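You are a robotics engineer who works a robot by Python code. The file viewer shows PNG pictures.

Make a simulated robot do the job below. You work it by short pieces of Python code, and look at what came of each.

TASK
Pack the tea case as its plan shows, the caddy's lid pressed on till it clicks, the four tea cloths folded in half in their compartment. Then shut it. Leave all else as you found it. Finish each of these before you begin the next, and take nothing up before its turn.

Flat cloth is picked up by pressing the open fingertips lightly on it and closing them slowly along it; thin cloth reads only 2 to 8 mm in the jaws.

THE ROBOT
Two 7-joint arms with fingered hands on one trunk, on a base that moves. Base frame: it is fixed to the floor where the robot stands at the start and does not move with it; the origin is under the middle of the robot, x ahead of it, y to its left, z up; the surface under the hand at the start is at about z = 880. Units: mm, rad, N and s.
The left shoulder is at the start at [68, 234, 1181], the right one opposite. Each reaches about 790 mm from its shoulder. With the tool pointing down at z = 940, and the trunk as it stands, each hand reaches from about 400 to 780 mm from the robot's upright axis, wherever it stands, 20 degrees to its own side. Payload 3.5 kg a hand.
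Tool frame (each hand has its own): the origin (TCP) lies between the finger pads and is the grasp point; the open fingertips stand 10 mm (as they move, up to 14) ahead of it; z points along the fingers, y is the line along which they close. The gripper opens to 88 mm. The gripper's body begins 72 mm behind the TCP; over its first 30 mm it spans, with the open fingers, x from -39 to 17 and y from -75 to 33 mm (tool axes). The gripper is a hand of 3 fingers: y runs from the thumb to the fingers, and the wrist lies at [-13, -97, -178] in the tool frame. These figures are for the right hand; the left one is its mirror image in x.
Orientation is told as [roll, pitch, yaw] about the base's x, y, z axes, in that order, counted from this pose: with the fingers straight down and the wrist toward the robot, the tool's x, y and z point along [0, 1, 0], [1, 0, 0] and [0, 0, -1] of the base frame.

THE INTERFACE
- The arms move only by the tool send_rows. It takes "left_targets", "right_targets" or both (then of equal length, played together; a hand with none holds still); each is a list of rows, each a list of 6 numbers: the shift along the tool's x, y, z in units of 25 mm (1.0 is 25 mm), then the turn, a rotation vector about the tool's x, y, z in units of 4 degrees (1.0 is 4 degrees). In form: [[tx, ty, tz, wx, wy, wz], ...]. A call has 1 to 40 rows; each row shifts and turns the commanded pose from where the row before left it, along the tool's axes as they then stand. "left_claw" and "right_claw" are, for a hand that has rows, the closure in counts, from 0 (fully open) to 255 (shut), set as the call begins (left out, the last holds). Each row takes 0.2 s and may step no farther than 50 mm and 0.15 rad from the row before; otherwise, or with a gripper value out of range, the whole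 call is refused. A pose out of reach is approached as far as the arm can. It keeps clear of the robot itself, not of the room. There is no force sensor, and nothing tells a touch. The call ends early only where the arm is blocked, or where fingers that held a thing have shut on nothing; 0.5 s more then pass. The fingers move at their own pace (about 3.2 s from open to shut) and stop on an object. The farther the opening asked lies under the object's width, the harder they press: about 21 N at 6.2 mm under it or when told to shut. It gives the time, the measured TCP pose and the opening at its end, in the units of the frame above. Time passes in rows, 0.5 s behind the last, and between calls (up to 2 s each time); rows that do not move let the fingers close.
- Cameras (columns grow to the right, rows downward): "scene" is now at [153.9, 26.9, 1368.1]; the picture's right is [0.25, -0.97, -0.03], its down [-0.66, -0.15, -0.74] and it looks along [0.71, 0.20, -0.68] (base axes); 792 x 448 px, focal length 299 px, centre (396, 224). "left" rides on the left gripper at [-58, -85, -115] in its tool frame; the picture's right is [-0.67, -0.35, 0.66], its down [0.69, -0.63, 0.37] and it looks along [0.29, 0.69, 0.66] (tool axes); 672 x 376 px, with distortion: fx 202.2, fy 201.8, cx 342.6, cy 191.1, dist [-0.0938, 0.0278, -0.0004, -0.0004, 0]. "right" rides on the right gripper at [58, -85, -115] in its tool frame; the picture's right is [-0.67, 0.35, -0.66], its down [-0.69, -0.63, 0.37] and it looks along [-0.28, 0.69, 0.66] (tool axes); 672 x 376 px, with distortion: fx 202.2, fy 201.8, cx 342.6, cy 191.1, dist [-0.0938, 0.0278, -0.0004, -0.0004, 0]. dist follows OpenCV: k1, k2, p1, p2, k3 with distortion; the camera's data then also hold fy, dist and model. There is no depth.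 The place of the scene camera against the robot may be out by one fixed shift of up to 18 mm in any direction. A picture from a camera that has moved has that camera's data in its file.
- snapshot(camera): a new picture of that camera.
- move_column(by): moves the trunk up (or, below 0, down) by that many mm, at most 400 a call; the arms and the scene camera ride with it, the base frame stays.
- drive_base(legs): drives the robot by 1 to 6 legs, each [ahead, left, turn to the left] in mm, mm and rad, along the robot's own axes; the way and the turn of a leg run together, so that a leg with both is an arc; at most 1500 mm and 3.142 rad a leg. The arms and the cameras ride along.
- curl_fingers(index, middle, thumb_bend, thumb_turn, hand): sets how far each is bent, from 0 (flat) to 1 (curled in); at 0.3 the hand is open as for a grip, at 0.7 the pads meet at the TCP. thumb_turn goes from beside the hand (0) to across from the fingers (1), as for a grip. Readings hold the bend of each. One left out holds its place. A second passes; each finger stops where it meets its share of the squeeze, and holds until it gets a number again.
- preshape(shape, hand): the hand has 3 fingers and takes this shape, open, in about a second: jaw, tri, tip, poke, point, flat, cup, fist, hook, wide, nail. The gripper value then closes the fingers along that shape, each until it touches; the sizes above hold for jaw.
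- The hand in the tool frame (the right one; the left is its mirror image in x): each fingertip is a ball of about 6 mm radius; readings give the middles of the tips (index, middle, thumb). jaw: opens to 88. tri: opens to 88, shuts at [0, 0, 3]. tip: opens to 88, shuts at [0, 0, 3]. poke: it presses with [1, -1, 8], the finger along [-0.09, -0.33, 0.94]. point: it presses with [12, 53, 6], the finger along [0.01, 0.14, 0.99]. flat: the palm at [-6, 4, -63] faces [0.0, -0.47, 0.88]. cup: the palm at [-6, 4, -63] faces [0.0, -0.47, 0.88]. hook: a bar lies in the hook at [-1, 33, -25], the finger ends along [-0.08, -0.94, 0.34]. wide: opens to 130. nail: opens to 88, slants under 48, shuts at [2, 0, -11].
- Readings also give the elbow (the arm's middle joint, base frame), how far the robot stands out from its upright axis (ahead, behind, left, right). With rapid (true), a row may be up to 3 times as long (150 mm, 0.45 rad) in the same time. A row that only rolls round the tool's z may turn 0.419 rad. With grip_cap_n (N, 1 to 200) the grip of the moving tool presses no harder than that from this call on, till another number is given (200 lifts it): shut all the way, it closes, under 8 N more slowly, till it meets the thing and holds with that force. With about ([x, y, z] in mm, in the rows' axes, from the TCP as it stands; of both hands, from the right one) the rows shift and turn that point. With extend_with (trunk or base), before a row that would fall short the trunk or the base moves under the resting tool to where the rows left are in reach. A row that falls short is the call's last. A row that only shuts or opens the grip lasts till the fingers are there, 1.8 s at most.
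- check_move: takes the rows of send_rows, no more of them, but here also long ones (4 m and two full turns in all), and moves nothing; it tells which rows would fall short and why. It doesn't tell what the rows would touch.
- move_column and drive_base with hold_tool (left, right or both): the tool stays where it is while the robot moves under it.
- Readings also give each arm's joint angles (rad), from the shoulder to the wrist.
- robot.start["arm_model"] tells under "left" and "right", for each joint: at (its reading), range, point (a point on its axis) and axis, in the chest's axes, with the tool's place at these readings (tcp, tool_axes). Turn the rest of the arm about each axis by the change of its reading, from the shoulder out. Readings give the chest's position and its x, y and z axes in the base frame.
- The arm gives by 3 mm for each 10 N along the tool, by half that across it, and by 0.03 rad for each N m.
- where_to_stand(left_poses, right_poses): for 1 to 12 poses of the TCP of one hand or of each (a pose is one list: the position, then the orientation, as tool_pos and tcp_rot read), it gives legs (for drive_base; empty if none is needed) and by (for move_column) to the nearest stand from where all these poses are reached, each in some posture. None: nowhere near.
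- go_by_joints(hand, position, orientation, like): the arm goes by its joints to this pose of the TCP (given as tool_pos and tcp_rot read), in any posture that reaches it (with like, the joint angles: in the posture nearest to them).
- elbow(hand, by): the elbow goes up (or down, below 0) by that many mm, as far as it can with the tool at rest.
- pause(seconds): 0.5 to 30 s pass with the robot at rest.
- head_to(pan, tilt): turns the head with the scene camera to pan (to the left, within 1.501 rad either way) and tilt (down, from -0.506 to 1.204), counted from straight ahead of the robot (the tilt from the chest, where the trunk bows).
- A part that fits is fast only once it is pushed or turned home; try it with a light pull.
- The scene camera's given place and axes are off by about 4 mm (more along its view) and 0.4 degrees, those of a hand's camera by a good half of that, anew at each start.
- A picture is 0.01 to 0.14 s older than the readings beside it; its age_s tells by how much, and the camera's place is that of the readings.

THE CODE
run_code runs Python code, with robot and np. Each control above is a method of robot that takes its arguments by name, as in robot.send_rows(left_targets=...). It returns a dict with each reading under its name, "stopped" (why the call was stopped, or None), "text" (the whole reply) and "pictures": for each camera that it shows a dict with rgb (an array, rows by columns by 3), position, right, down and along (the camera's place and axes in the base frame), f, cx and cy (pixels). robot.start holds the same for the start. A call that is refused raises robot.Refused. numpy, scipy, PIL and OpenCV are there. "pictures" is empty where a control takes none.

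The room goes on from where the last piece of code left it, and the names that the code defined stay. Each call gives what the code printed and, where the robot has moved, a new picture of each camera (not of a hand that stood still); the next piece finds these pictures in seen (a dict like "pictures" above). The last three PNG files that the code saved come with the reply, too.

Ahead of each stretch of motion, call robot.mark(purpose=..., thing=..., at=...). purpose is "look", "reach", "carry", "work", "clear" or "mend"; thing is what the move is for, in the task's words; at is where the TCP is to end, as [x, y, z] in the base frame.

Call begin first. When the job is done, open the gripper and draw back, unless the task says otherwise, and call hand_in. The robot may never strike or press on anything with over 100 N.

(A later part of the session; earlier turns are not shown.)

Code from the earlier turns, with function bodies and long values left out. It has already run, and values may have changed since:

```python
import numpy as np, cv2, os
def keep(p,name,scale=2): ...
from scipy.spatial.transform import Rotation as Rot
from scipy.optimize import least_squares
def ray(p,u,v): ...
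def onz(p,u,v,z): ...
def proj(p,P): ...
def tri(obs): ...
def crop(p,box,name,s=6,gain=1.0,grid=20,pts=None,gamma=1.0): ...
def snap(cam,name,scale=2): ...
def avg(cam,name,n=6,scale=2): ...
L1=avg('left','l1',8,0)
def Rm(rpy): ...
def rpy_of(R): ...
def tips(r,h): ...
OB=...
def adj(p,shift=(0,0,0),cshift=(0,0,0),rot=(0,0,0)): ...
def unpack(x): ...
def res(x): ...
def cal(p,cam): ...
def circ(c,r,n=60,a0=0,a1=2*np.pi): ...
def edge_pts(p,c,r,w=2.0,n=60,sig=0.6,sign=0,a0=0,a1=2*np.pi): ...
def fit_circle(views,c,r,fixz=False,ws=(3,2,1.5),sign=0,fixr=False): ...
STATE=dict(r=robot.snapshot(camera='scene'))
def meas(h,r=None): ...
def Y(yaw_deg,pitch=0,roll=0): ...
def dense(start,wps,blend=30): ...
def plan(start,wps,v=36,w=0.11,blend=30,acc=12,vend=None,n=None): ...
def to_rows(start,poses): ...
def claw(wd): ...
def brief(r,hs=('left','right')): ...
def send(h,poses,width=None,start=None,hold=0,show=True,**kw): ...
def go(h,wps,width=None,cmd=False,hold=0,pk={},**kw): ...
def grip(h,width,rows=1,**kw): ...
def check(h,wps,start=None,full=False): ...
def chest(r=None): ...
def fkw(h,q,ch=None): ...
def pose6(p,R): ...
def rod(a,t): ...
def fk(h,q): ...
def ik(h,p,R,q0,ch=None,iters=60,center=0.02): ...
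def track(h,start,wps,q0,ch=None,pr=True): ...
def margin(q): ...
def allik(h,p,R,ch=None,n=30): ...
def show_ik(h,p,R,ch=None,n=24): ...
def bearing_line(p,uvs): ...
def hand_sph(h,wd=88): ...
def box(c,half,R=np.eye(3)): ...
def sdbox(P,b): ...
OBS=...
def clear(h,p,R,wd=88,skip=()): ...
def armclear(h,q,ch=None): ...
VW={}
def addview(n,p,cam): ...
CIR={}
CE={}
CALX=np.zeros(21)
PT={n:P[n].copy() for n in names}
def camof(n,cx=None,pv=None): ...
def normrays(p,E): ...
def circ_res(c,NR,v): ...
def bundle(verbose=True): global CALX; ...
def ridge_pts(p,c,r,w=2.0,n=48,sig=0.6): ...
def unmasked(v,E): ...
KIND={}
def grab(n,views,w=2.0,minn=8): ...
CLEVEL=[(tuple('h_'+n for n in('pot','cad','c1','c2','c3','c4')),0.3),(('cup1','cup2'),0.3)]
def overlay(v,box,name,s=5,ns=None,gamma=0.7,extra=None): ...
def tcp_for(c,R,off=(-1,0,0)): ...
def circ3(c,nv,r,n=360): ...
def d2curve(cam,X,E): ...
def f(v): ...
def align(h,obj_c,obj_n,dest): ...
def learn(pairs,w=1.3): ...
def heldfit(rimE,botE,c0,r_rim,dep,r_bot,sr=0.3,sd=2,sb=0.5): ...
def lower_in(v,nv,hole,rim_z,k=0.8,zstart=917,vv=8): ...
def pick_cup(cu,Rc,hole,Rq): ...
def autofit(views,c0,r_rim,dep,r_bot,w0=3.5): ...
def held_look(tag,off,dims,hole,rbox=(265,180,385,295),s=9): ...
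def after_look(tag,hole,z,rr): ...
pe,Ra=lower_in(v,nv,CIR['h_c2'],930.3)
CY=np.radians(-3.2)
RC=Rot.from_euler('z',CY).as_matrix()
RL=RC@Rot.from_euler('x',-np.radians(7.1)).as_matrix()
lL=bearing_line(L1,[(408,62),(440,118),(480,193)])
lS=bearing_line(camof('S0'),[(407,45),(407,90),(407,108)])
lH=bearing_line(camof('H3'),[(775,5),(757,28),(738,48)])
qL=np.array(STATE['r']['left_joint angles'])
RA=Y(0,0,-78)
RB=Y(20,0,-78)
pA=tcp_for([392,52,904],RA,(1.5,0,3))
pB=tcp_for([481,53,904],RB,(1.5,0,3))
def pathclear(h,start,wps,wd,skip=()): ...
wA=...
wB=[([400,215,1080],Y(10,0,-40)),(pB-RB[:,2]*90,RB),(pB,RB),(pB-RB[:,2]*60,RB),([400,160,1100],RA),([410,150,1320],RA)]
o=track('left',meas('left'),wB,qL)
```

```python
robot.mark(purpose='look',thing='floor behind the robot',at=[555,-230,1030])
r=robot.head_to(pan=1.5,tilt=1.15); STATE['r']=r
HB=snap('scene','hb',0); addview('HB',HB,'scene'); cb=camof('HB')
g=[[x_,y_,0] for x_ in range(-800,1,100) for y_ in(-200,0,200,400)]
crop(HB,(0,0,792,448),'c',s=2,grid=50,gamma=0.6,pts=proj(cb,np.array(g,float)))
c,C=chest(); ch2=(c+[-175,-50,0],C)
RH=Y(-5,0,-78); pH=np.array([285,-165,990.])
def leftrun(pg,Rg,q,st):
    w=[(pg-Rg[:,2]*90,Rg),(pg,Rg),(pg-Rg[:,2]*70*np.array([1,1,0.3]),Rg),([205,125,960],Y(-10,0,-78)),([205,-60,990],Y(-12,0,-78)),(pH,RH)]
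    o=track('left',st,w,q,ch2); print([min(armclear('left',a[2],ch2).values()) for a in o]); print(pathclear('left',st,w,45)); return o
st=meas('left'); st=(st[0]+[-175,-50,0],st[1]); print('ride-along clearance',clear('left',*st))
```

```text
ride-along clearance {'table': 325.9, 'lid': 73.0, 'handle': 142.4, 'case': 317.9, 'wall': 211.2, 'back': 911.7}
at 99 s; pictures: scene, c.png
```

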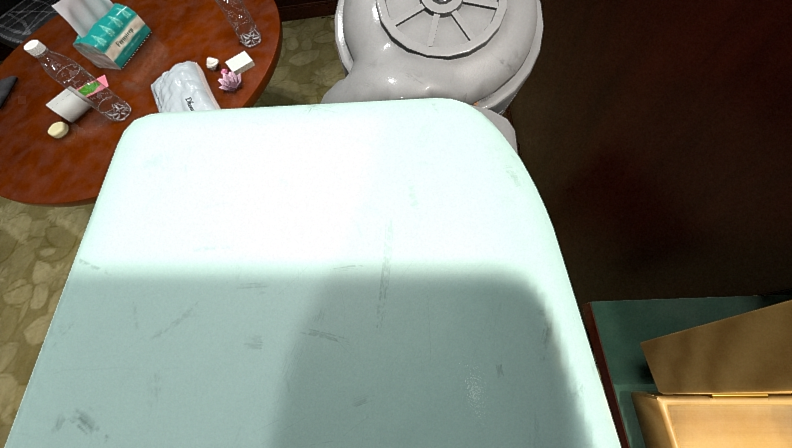

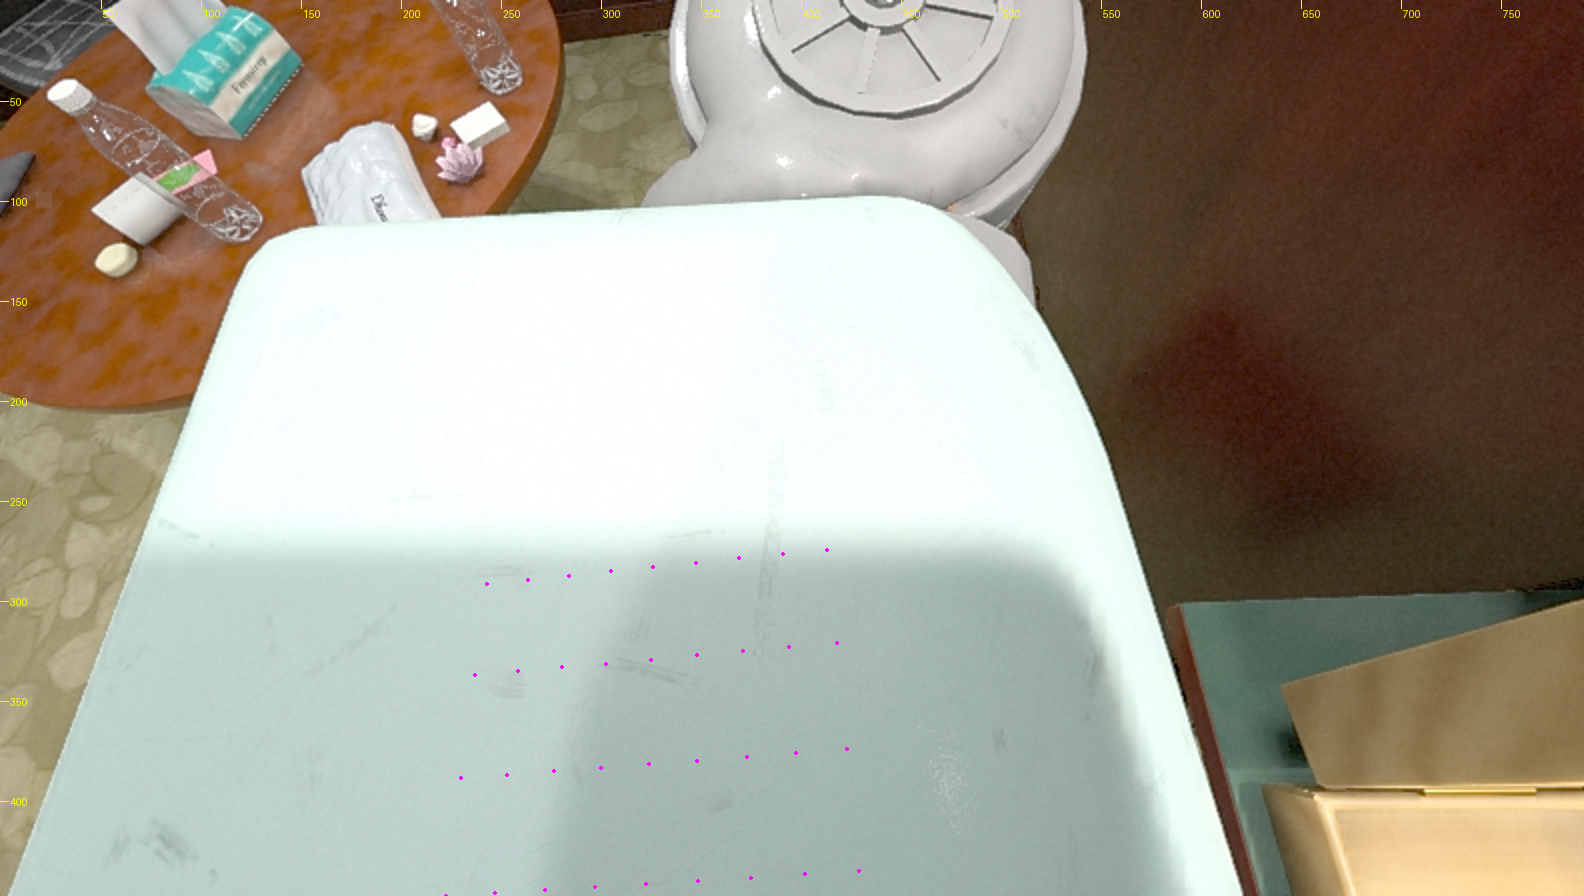

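```python
print([onz(cb,*uv,750).round() for uv in[(80,203),(0,195),(280,30),(250,100)]])
o=track('left',st,[([290,200,1060],Y(0,0,-45))],qL,ch2)
o=leftrun(pA,RA,o[-1][2],([290,200,1060],Y(0,0,-45)))
o2=track('left',(pH,RH),[(pH-RH[:,2]*70,RH),([195,0,985],Y(-10,0,-78)),([200,140,960],Y(-5,0,-78))],o[-1][2],ch2)
o=leftrun(pB,RB,o2[-1][2],([200,140,960],Y(-5,0,-78)))
sr=meas('right'); sr=(sr[0]+[-175,-50,0],sr[1])
o=track('right',sr,[(pH+[0,0,70],Y(85)),(pH+[0,0,11],Y(85)),([450,-160,1000],Y(40)),([497,-158,922],Y(30)),([493,-240,922],Y(30))],STATE['r']['right_joint angles'],ch2)
```

```text
[array([-775.,  477.,  750.]), array([-1029.,   535.,   750.]), array([-304., 1017.,  750.]), array([-365.,  740.,  750.])]
[ 290  200 1060] err 0.0 margin 0.34 [ 0.58  1.67 -0.47  2.09  1.99 -0.6   0.96] elbow [ -52.  482. 1200.]
[392. 143. 925.] err 0.0 margin 0.51 [ 0.5   0.75 -0.33  1.4   2.31 -0.78  0.3 ] elbow [ 14. 374. 967.]
[392.  55. 906.] err 0.0 margin 0.64 [ 0.54  0.61 -0.45  1.45  2.06 -0.59  0.37] elbow [ 28. 336. 947.]
[392. 123. 910.] err 0.0 margin 0.65 [ 0.49  0.67 -0.3   1.39  2.21 -0.79  0.32] elbow [ 14. 355. 951.]
[205 125 960] err 0.0 margin 0.44 [-0.01  0.89 -0.11  2.08  2.23 -0.8   0.48] elbow [-126.  422.  971.]
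[205 -60 990] err 0.0 margin 0.29 [ 0.38  0.65 -0.58  2.22  1.17 -0.65  1.36] elbow [-21. 350. 930.]
[ 285. -165.  990.] err 0.0 margin 0.37 [ 0.56  0.22 -0.6   1.87  0.83 -0.76  1.51] elbow [ 30. 221. 905.]
[169, 81, 146, 213, 104, 35]
{'table': 12.4, 'lid': 11.7, 'handle': 207.1, 'case': 37.4, 'wall': 84.8, 'back': 785.1}
[ 291.  -97. 1005.] err 0.0 margin 0.53 [ 0.55  0.43 -0.54  1.98  1.02 -0.74  1.48] elbow [ 31. 285. 922.]
[195   0 985] err 0.0 margin 0.24 [ 0.25  0.85 -0.5   2.28  1.35 -0.5   1.18] elbow [-57. 403. 962.]
[200 140 960] err 0.0 margin 0.25 [-0.09  0.98 -0.12  2.12  2.27 -0.63  0.37] elbow [-144.  439.  994.]
[450. 138. 925.] err 0.0 margin 0.46 [ 0.58  0.78 -0.53  1.45  1.71 -0.2   0.72] elbow [ 31. 372. 979.]
[480.  55. 906.] err 0.0 margin 0.95 [ 0.7   0.55 -0.58  1.29  1.24 -0.17  1.04] elbow [ 69. 308. 961.]
[457. 120. 910.] err 0.0 margin 1.09 [ 0.8   0.91 -0.98  1.41  1.39  0.15  1.12] elbow [  68.  384. 1029.]
[205 125 960] err 0.0 margin 0.40 [ 0.88  1.54 -1.46  2.11  0.67  0.59  1.58] elbow [ -16.  474. 1167.]
[205 -60 990] err 0.0 margin 0.28 [ 0.42  0.71 -0.64  2.22  1.1  -0.57  1.44] elbow [-10. 364. 945.]
[ 285. -165.  990.] err 0.0 margin 0.36 [ 0.59  0.26 -0.64  1.87  0.79 -0.72  1.57] elbow [ 39. 231. 912.]
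[125, 45, 103, 213, 104, 35]
{'table': 12.3, 'lid': 12.9, 'handle': 224.4, 'case': 37.4, 'wall': 13.3, 'back': 709.4}
[ 285. -165. 1060.] err 0.0 margin 0.61 [ 1.19  0.96 -0.65  1.83  2.25 -1.66  0.06] elbow [ 126. -472. 1129.]
[ 285. -165. 1001.] err 0.0 margin 0.67 [ 1.05  0.92 -0.65  1.84  2.12 -1.59 -0.02] elbow [ 114. -473. 1091.]
[ 450 -160 1000] err 0.0 margin 0.74 [ 1.27  0.71 -0.76  1.34  1.6  -1.42  0.46] elbow [ 163. -403. 1111.]
[ 497 -158  922] err 0.0 margin 0.94 [ 1.24  0.54 -0.81  1.04  1.38 -1.21  0.43] elbow [ 170. -359. 1084.]
[ 493 -240  922] err 0.0 margin 1.00 [ 1.16  0.7  -0.74  1.1   1.48 -1.22  0.29] elbow [ 151. -409. 1081.]
at 99 s; pictures: none, as the robot has not moved
```

```python
r=robot.head_to(pan=-0.05,tilt=0.68); STATE['r']=r
robot.mark(purpose='reach',thing='cup behind the lid',at=[392,55,906])
r=robot.drive_base(legs=[[-175,-50,0]]); STATE['r']=r; brief(r)
H24=avg('scene','h24',4,0); addview('H24',H24,'scene'); L2=avg('left','l2',5,0); addview('L2',L2,'left'); R24=avg('right','r24',3,0); addview('R24',R24,'right')
pts=np.array([PT[n] for n in('tnl','lbb','lbf','nl','nr','ltb','h0','h1','tnr','fr','fl')])
ALLC=['h_c3','h_c4','strin','cadin']
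overlay('H24',(200,60,640,380),'c',3,ns=ALLC,extra=pts)
overlay('L2',(330,0,672,300),'c2',4,ns=ALLC,extra=np.vstack([pts,circ([392,52,923],20.7,30),circ([481,53,923],20.7,30),[[520,110,z] for z in range(600,1300,50)]]),gamma=0.6)
```

```text
t 102.8 stopped None
 left pos [253.4, 190.1, 1208.6] rot [-0.1, 0.2, 0.0] w 87.6 elbow [33.0, 437.0, 1273.0] q [1.62, 1.49, -0.76, 2.14, 2.23, -2.01, 1.72]
 right pos [379.6, -279.3, 1030.4] rot [-0.4, 0.0, 34.8] w 60.3 elbow [85.0, -513.0, 1133.0] q [1.07, 1.14, -0.64, 1.75, 1.77, -1.44, 0.57]
 chest [-166.9, -49.7, 1168.5] base [-173.0, -47.0, -0.001]
at 103 s; pictures: scene, right, left, c.png, c2.png
```

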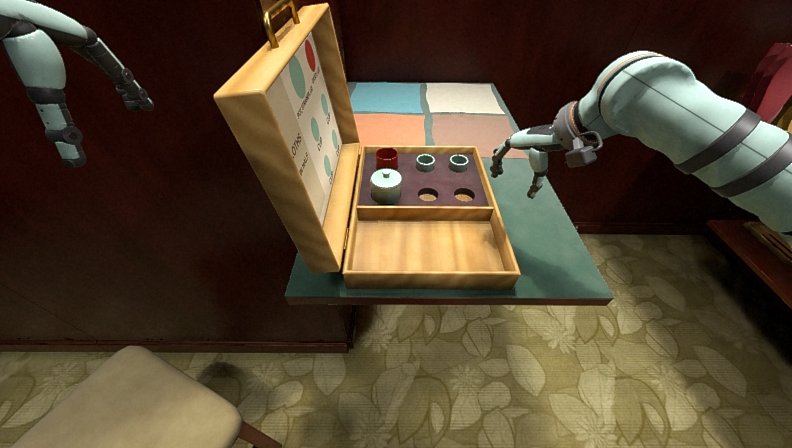

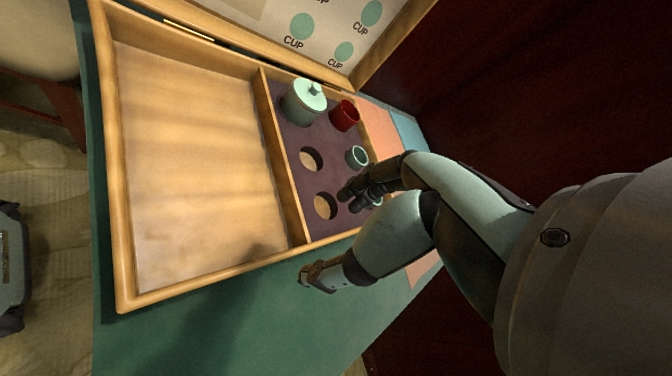

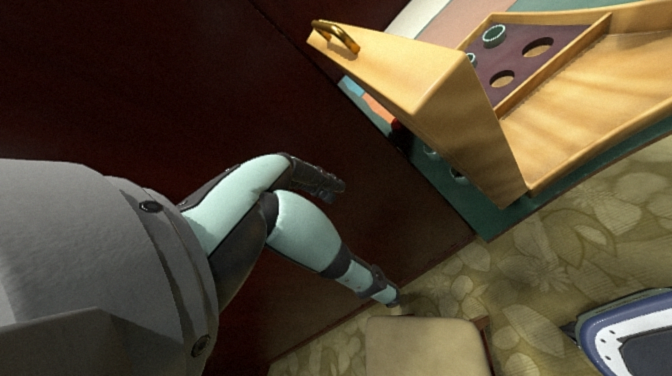

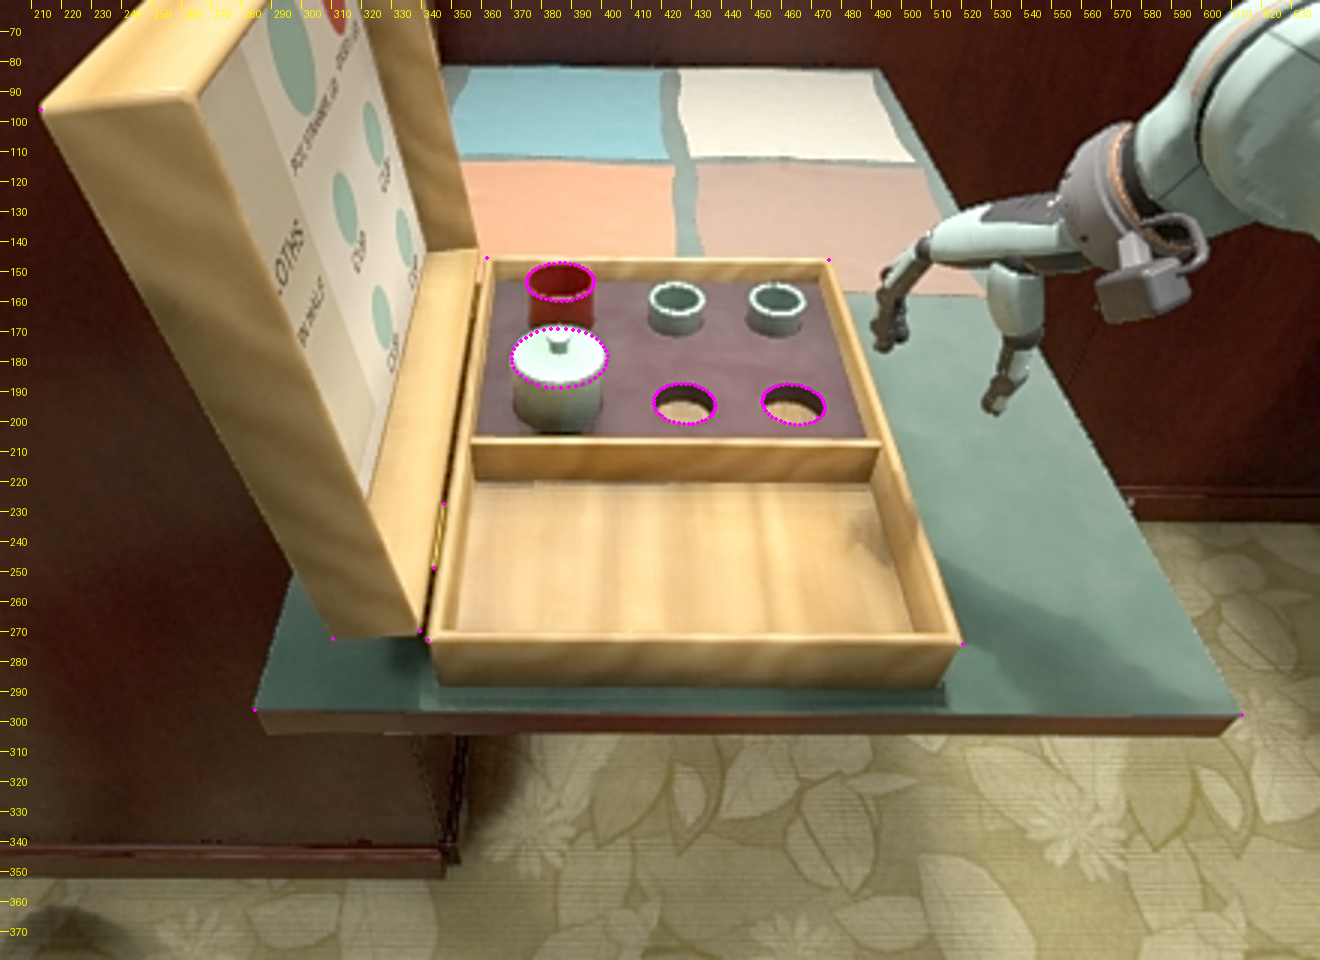

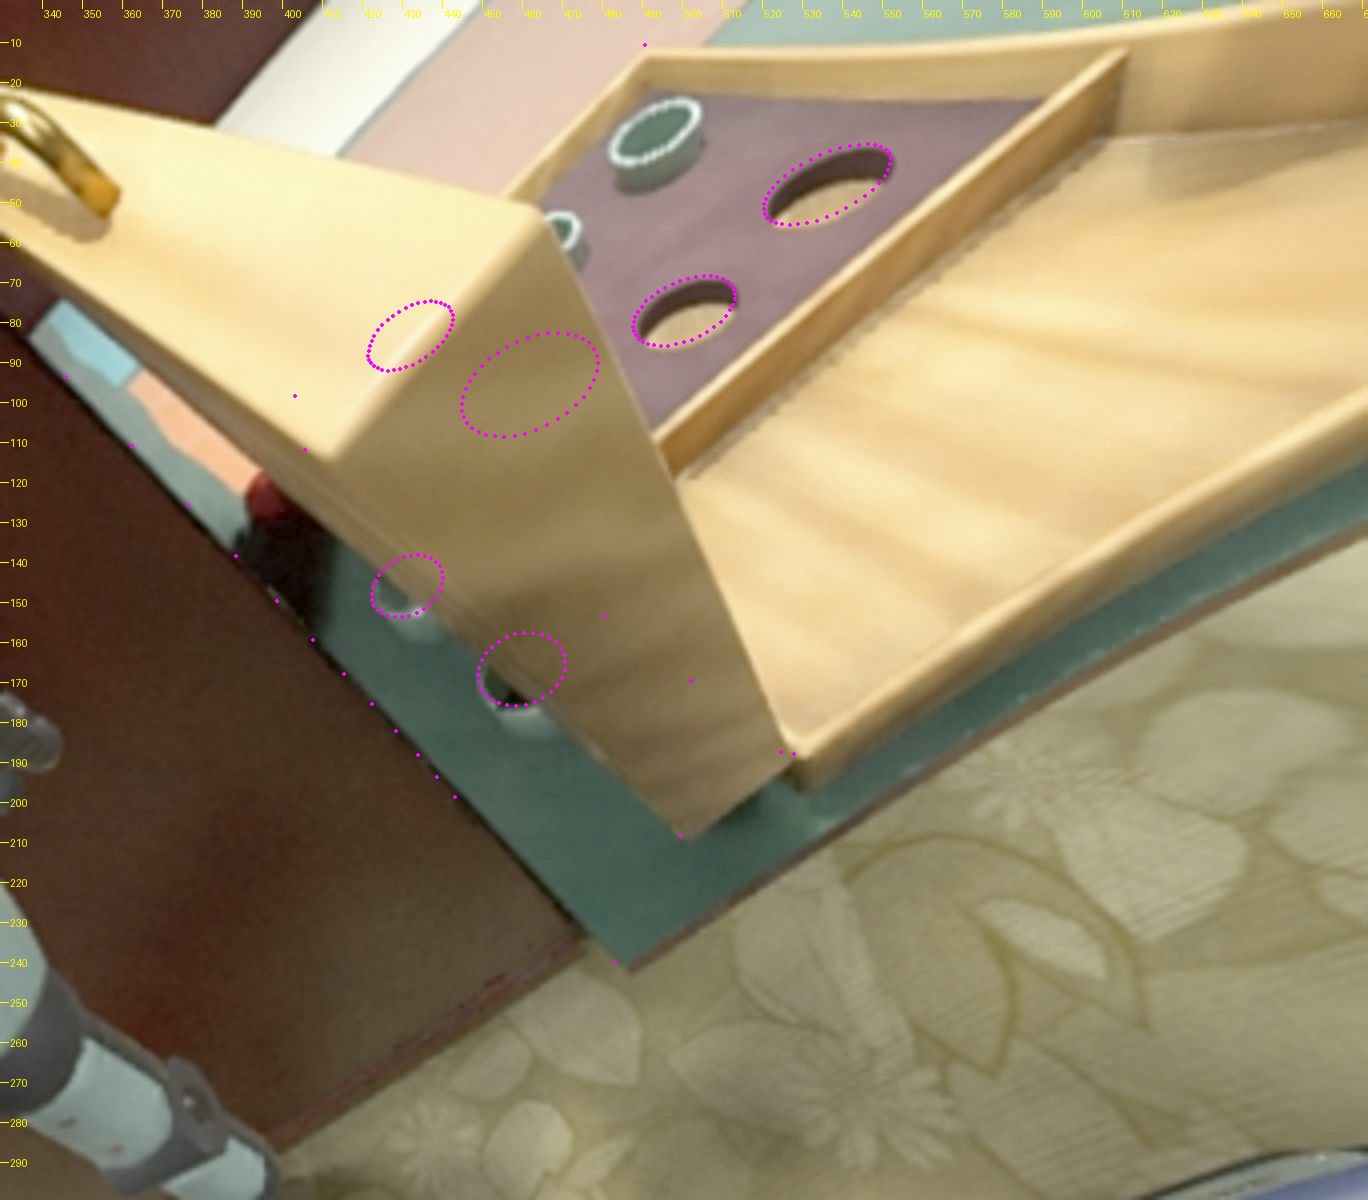

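```python
OB['L2']=dict(lbb=(500.5,208.7),tnl=(484.3,240.5),dr=(610,12.5))
OB['H24']=dict(tnl=(285.5,296),tnr=(613,297.7),lbb=(310.3,272.3),nr=(519.5,274))
for n in('h_c3','h_c4'): grab(n,['L2','H24','R24'],1.5)
bundle(False); print(CALX[15:])
wps=[([290,205,1060],Y(0,0,-45),60),(pA-RA[:,2]*85+[0,0,5],RA)]
check('left',wps); print(pathclear('left',meas('left'),wps,88))
r=go('left',wps,width=62)
L3=avg('left','l3',5,0); addview('L3',L3,'left')
CIR['cupA']=np.r_[392,52,923,20.7]; CIR['cupB']=np.r_[481,53,923,20.7]; KIND['cupA']=KIND['cupB']='r'
overlay('L3',(200,60,520,320),'c',5,ns=['cupA','cupB'],gamma=0.55,extra=np.vstack([[[520,110,z] for z in range(880,1300,20)],[PT['lbb']+RC@[t,0,0] for t in range(0,400,20)]]))
```

```text
[-1.378 -0.085 -0.812  0.002 -0.002 -0.002]
every row is in reach
left fingertips at the last pose, as now bent (base frame): [[441.0, 135.0, 935.0], [442.0, 137.0, 921.0], [342.0, 137.0, 930.0]]
{'table': 40.9, 'lid': 64.5, 'handle': 142.8, 'case': 117.4, 'wall': 71.0, 'back': 771.7}
t 106.2 stopped None
 left pos [392.9, 139.0, 928.0] rot [-77.9, -0.3, 0.1] w 61.0 elbow [14.0, 382.0, 974.0] q [0.51, 0.78, -0.37, 1.44, 2.33, -0.72, 0.29]
 chest [-165.5, -49.4, 1168.5] base [-172.8, -46.9, -0.001]
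at 106 s; pictures: scene, left, c.png
```

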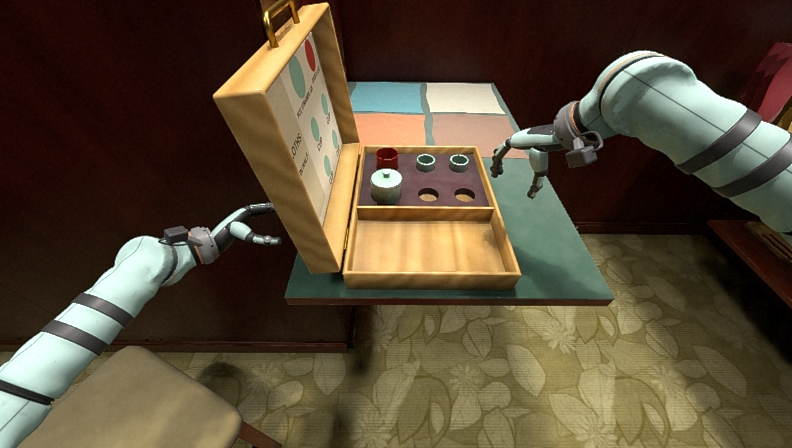

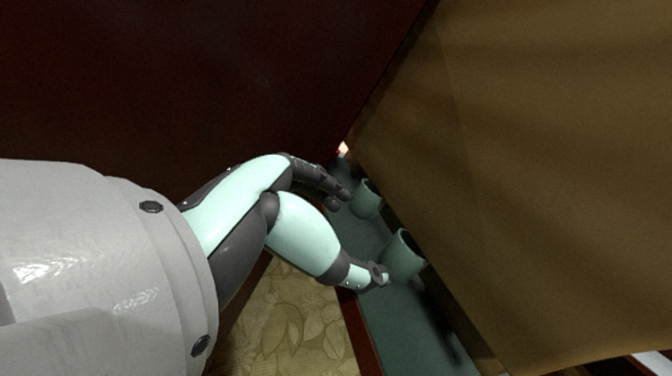

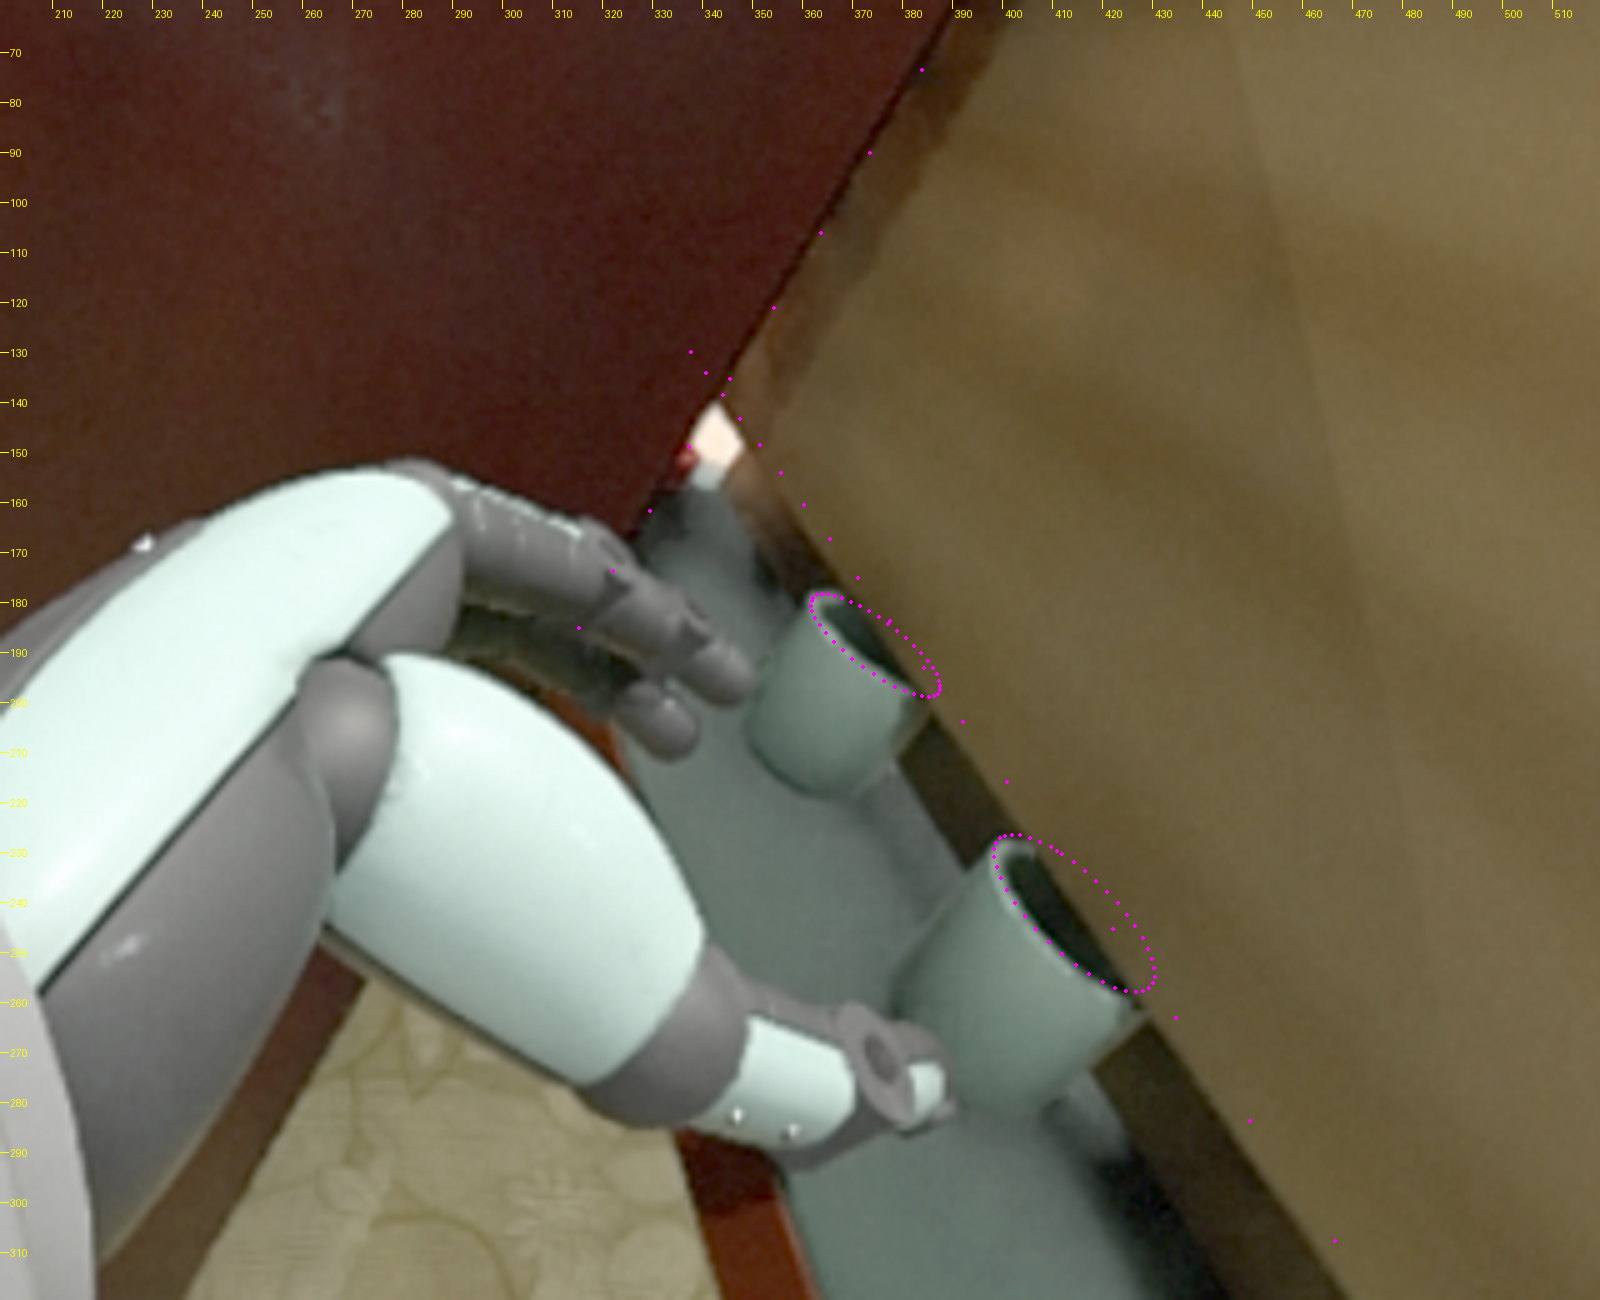

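```python
CE[('L3','cupA')]=np.array([(403,228.8),(399.2,230.5),(399,236),(403,243.3),(410,251),(418,257),(423,259.3)])
CE[('L3','cupB')]=np.array([(365,179),(362.2,181),(364.5,187),(371,193.5),(378,198),(383,199.7)])
CE[('L1','cupA')]=np.array([(559.3,206),(559,212),(562,218),(569,223),(578,225.7),(588,226.2),(594,225.3)])
CE[('L1','cupB')]=np.array([(507,170),(506.2,176),(509,180.5),(515,183),(522,183.5),(528,182.8)])
CLEVEL=[CLEVEL[0],(('cup1','cup2','cupA','cupB'),0.3)]
def planefit(c,uvs):
    D=np.array([ray(c,*uv)[1] for uv in uvs]); n=np.linalg.svd(D)[2][-1]; return n,n@c['position']
n1,d1=planefit(camof('L1'),[(470,143),(500,163),(540,190),(600,228),(655,260)]); n2,d2=planefit(camof('L3'),[(348,148),(385,200),(430,263),(469,319)])
for xx in(300,392,481,650): print(xx,np.linalg.solve([n1[1:],n2[1:]],[d1-n1[0]*xx,d2-n2[0]*xx]))
for n in('cupA','cupB'):
    s=least_squares(lambda u:np.concatenate([circ_res(camof(vv),normrays(VW[vv][0],CE[(vv,n)]),np.r_[u[:2],923.2,20.7]) for vv in('L1','L3')]),CIR[n][:2]); CIR[n][:2]=s.x; print(n,s.x,s.fun.round(1))
overlay('L3',(335,165,445,295),'c',10,ns=['cupA','cupB'],gamma=0.55,extra=np.vstack([circ([*CIR[n][:2],887],21.9,30) for n in('cupA','cupB')]))
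```

```text
300 [ 62.232 925.948]
392 [ 59.306 926.52 ]
481 [ 56.476 927.073]
650 [ 51.102 928.124]
cupA [389.572  53.422] [ 0.8 -0.3 -0.4 -0.5 -0.6 -0.6 -0.5 -1.1 -0.2  0.9  1.   0.9  0.7  0.4]
cupB [481.05   50.601] [ 0.3 -0.1 -0.4 -1.2 -1.3 -0.5 -0.3  0.9  1.7  1.9  1.7  1.2]
at 106 s; pictures: c.png
```

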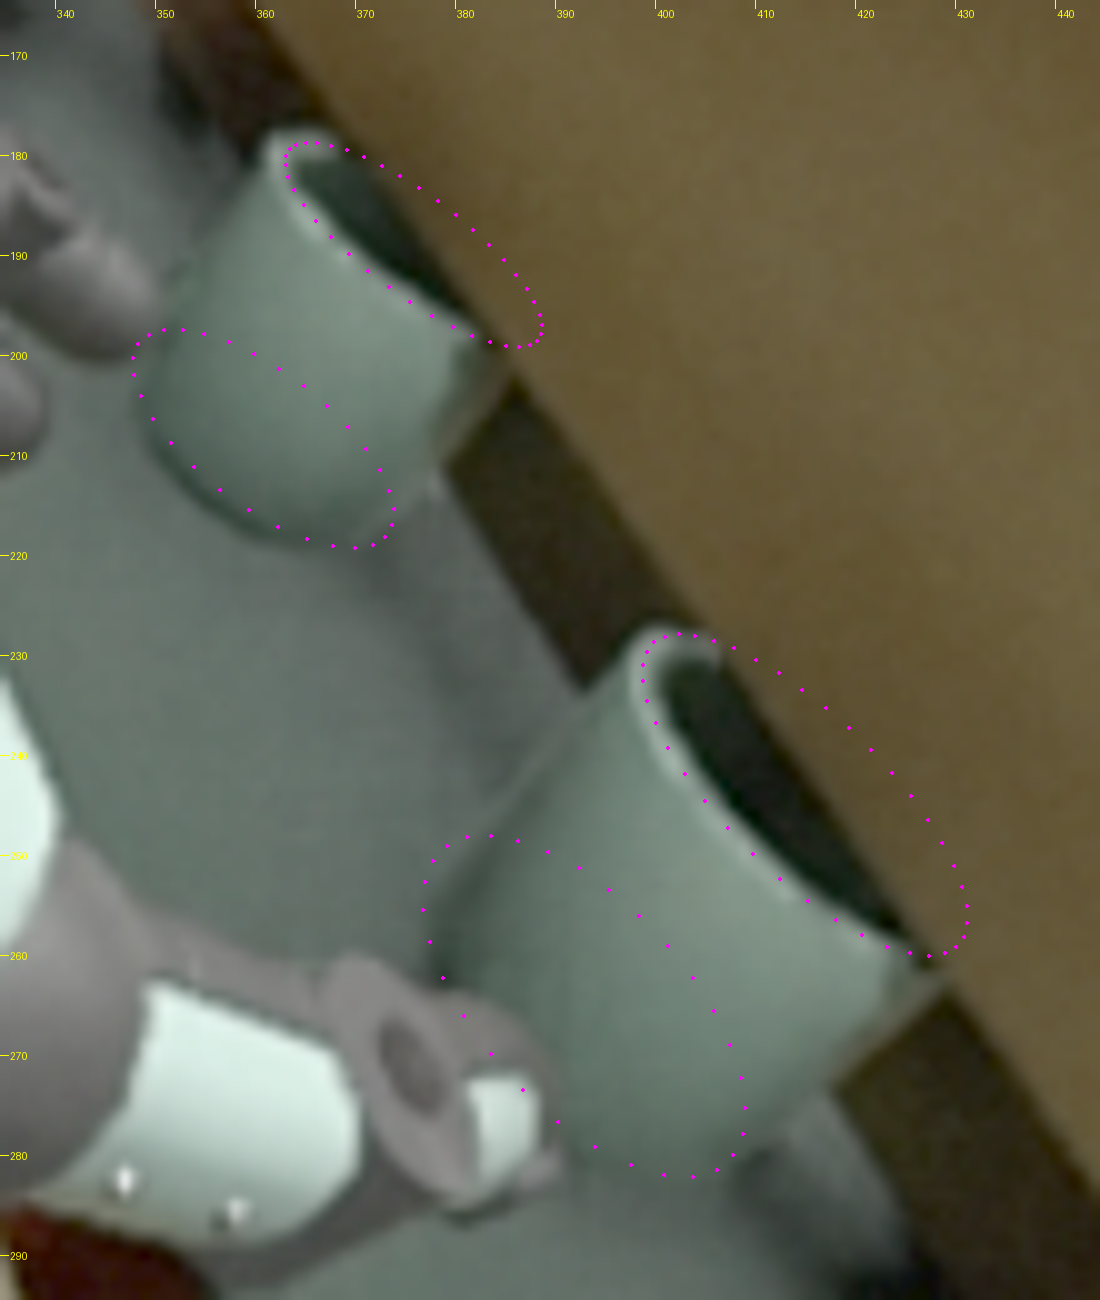

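```python
bundle(False); print(CALX[15:],CIR['cupA'],CIR['cupB'])
OBS['lid']=box(np.array([279.5,16,932.5])+RL@[197,24.8,150.5],[197,24.8,150.5],RL)
pA=tcp_for([*CIR['cupA'][:2],903],RA,(1.7,0,3)); print(pA,clear('left',pA,RA,60))
r=go('left',[(pA+[0,35,3],RA,15),(pA,RA)],pk=dict(v=18,vend=4))
L4=avg('left','l4',5,0); addview('L4',L4,'left'); print(r['left_fingertips'])
overlay('L4',(280,130,440,310),'c',7,ns=['cupA','cupB'],gamma=0.55,extra=np.vstack([circ([*CIR[n][:2],887],21.9,30) for n in('cupA','cupB')]))
```

```text
[-0.905 -0.779 -0.407  0.001 -0.001 -0.001] [390.01   52.922 922.965  20.389] [482.345  48.921 921.886  21.021]
[390.01   55.503 905.287] {'table': 10.1, 'lid': 8.5, 'handle': 250.5, 'case': 35.9, 'wall': 85.9, 'back': 780.8}
t 108.2 stopped None
 left pos [390.0, 55.4, 906.1] rot [-77.9, 0.4, 0.1] w 61.0 elbow [30.0, 351.0, 958.0] q [0.56, 0.68, -0.53, 1.48, 2.12, -0.51, 0.35]
 chest [-165.4, -49.7, 1168.4] base [-172.8, -46.9, -0.001]
[[-4.9, 37.4, 3.6], [8.9, 36.1, 4.1], [0.2, -38.7, 1.7]]
at 108 s; pictures: scene, left, c.png
```

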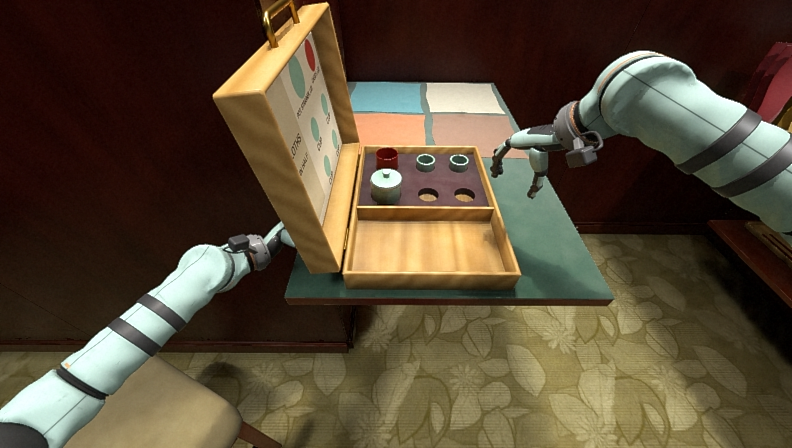

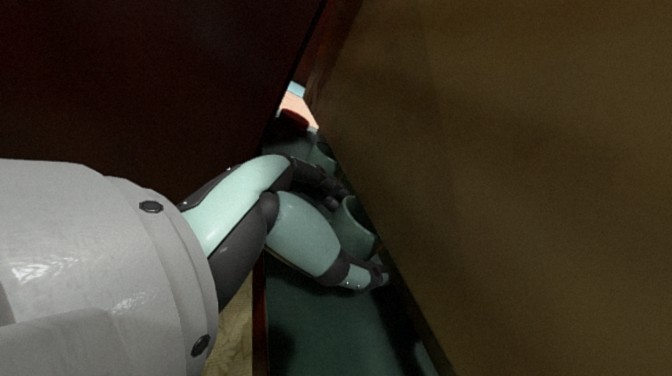

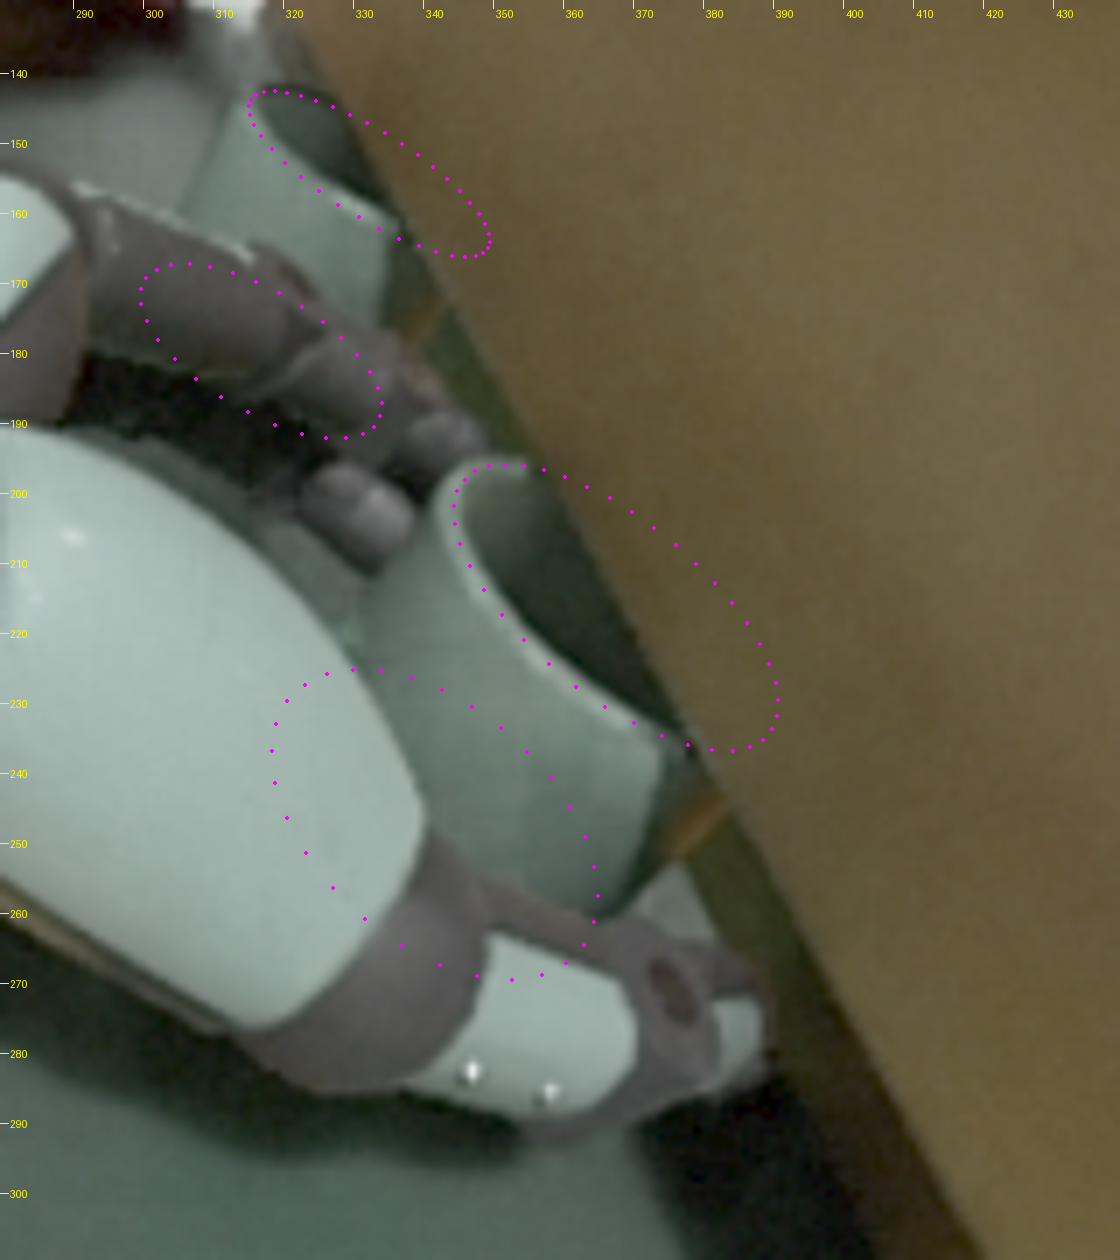

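```python
r=go('left',[(pA+[0,-1.5,0],RA)],width=0,cmd=True,hold=4,grip_cap_n=9,show=False); print(r['left_width'],r['left_fingertips'])
robot.mark(purpose='carry',thing='cup',at=[285,-165,990])
r=go('left',[(pA+[0,42,0.8],RA)],cmd=True,pk=dict(v=12,acc=5)); print(r['left_fingertips'])
L5=avg('left','l5',5,0); addview('L5',L5,'left')
p_,R_=meas('left'); cL=p_+R_@np.array([1.7,0,1.5])+[0,0,20]
overlay('L5',(280,130,440,310),'c',7,ns=['cupB'],gamma=0.55,extra=np.vstack([circ(cL,20.7,30),circ(cL-[0,0,36],21.9,30)]))
crop(L4,(265,75,335,145),'c2',s=14,grid=10,gamma=0.5)
```

```text
36.8 [[-4.9, 24.3, 3.8], [9.4, 24.1, 3.2], [-0.2, -25.5, 1.3]]
t 112.0 stopped None
 left pos [389.3, 97.3, 908.7] rot [-77.9, 0.4, 0.1] w 36.8 elbow [18.0, 364.0, 960.0] q [0.51, 0.71, -0.43, 1.46, 2.22, -0.63, 0.3]
 chest [-165.4, -49.5, 1168.4] base [-172.8, -46.9, -0.001]
[[-4.9, 24.3, 3.8], [9.4, 24.1, 3.2], [-0.2, -25.5, 1.3]]
at 112 s; pictures: scene, left, c.png, c2.png
```

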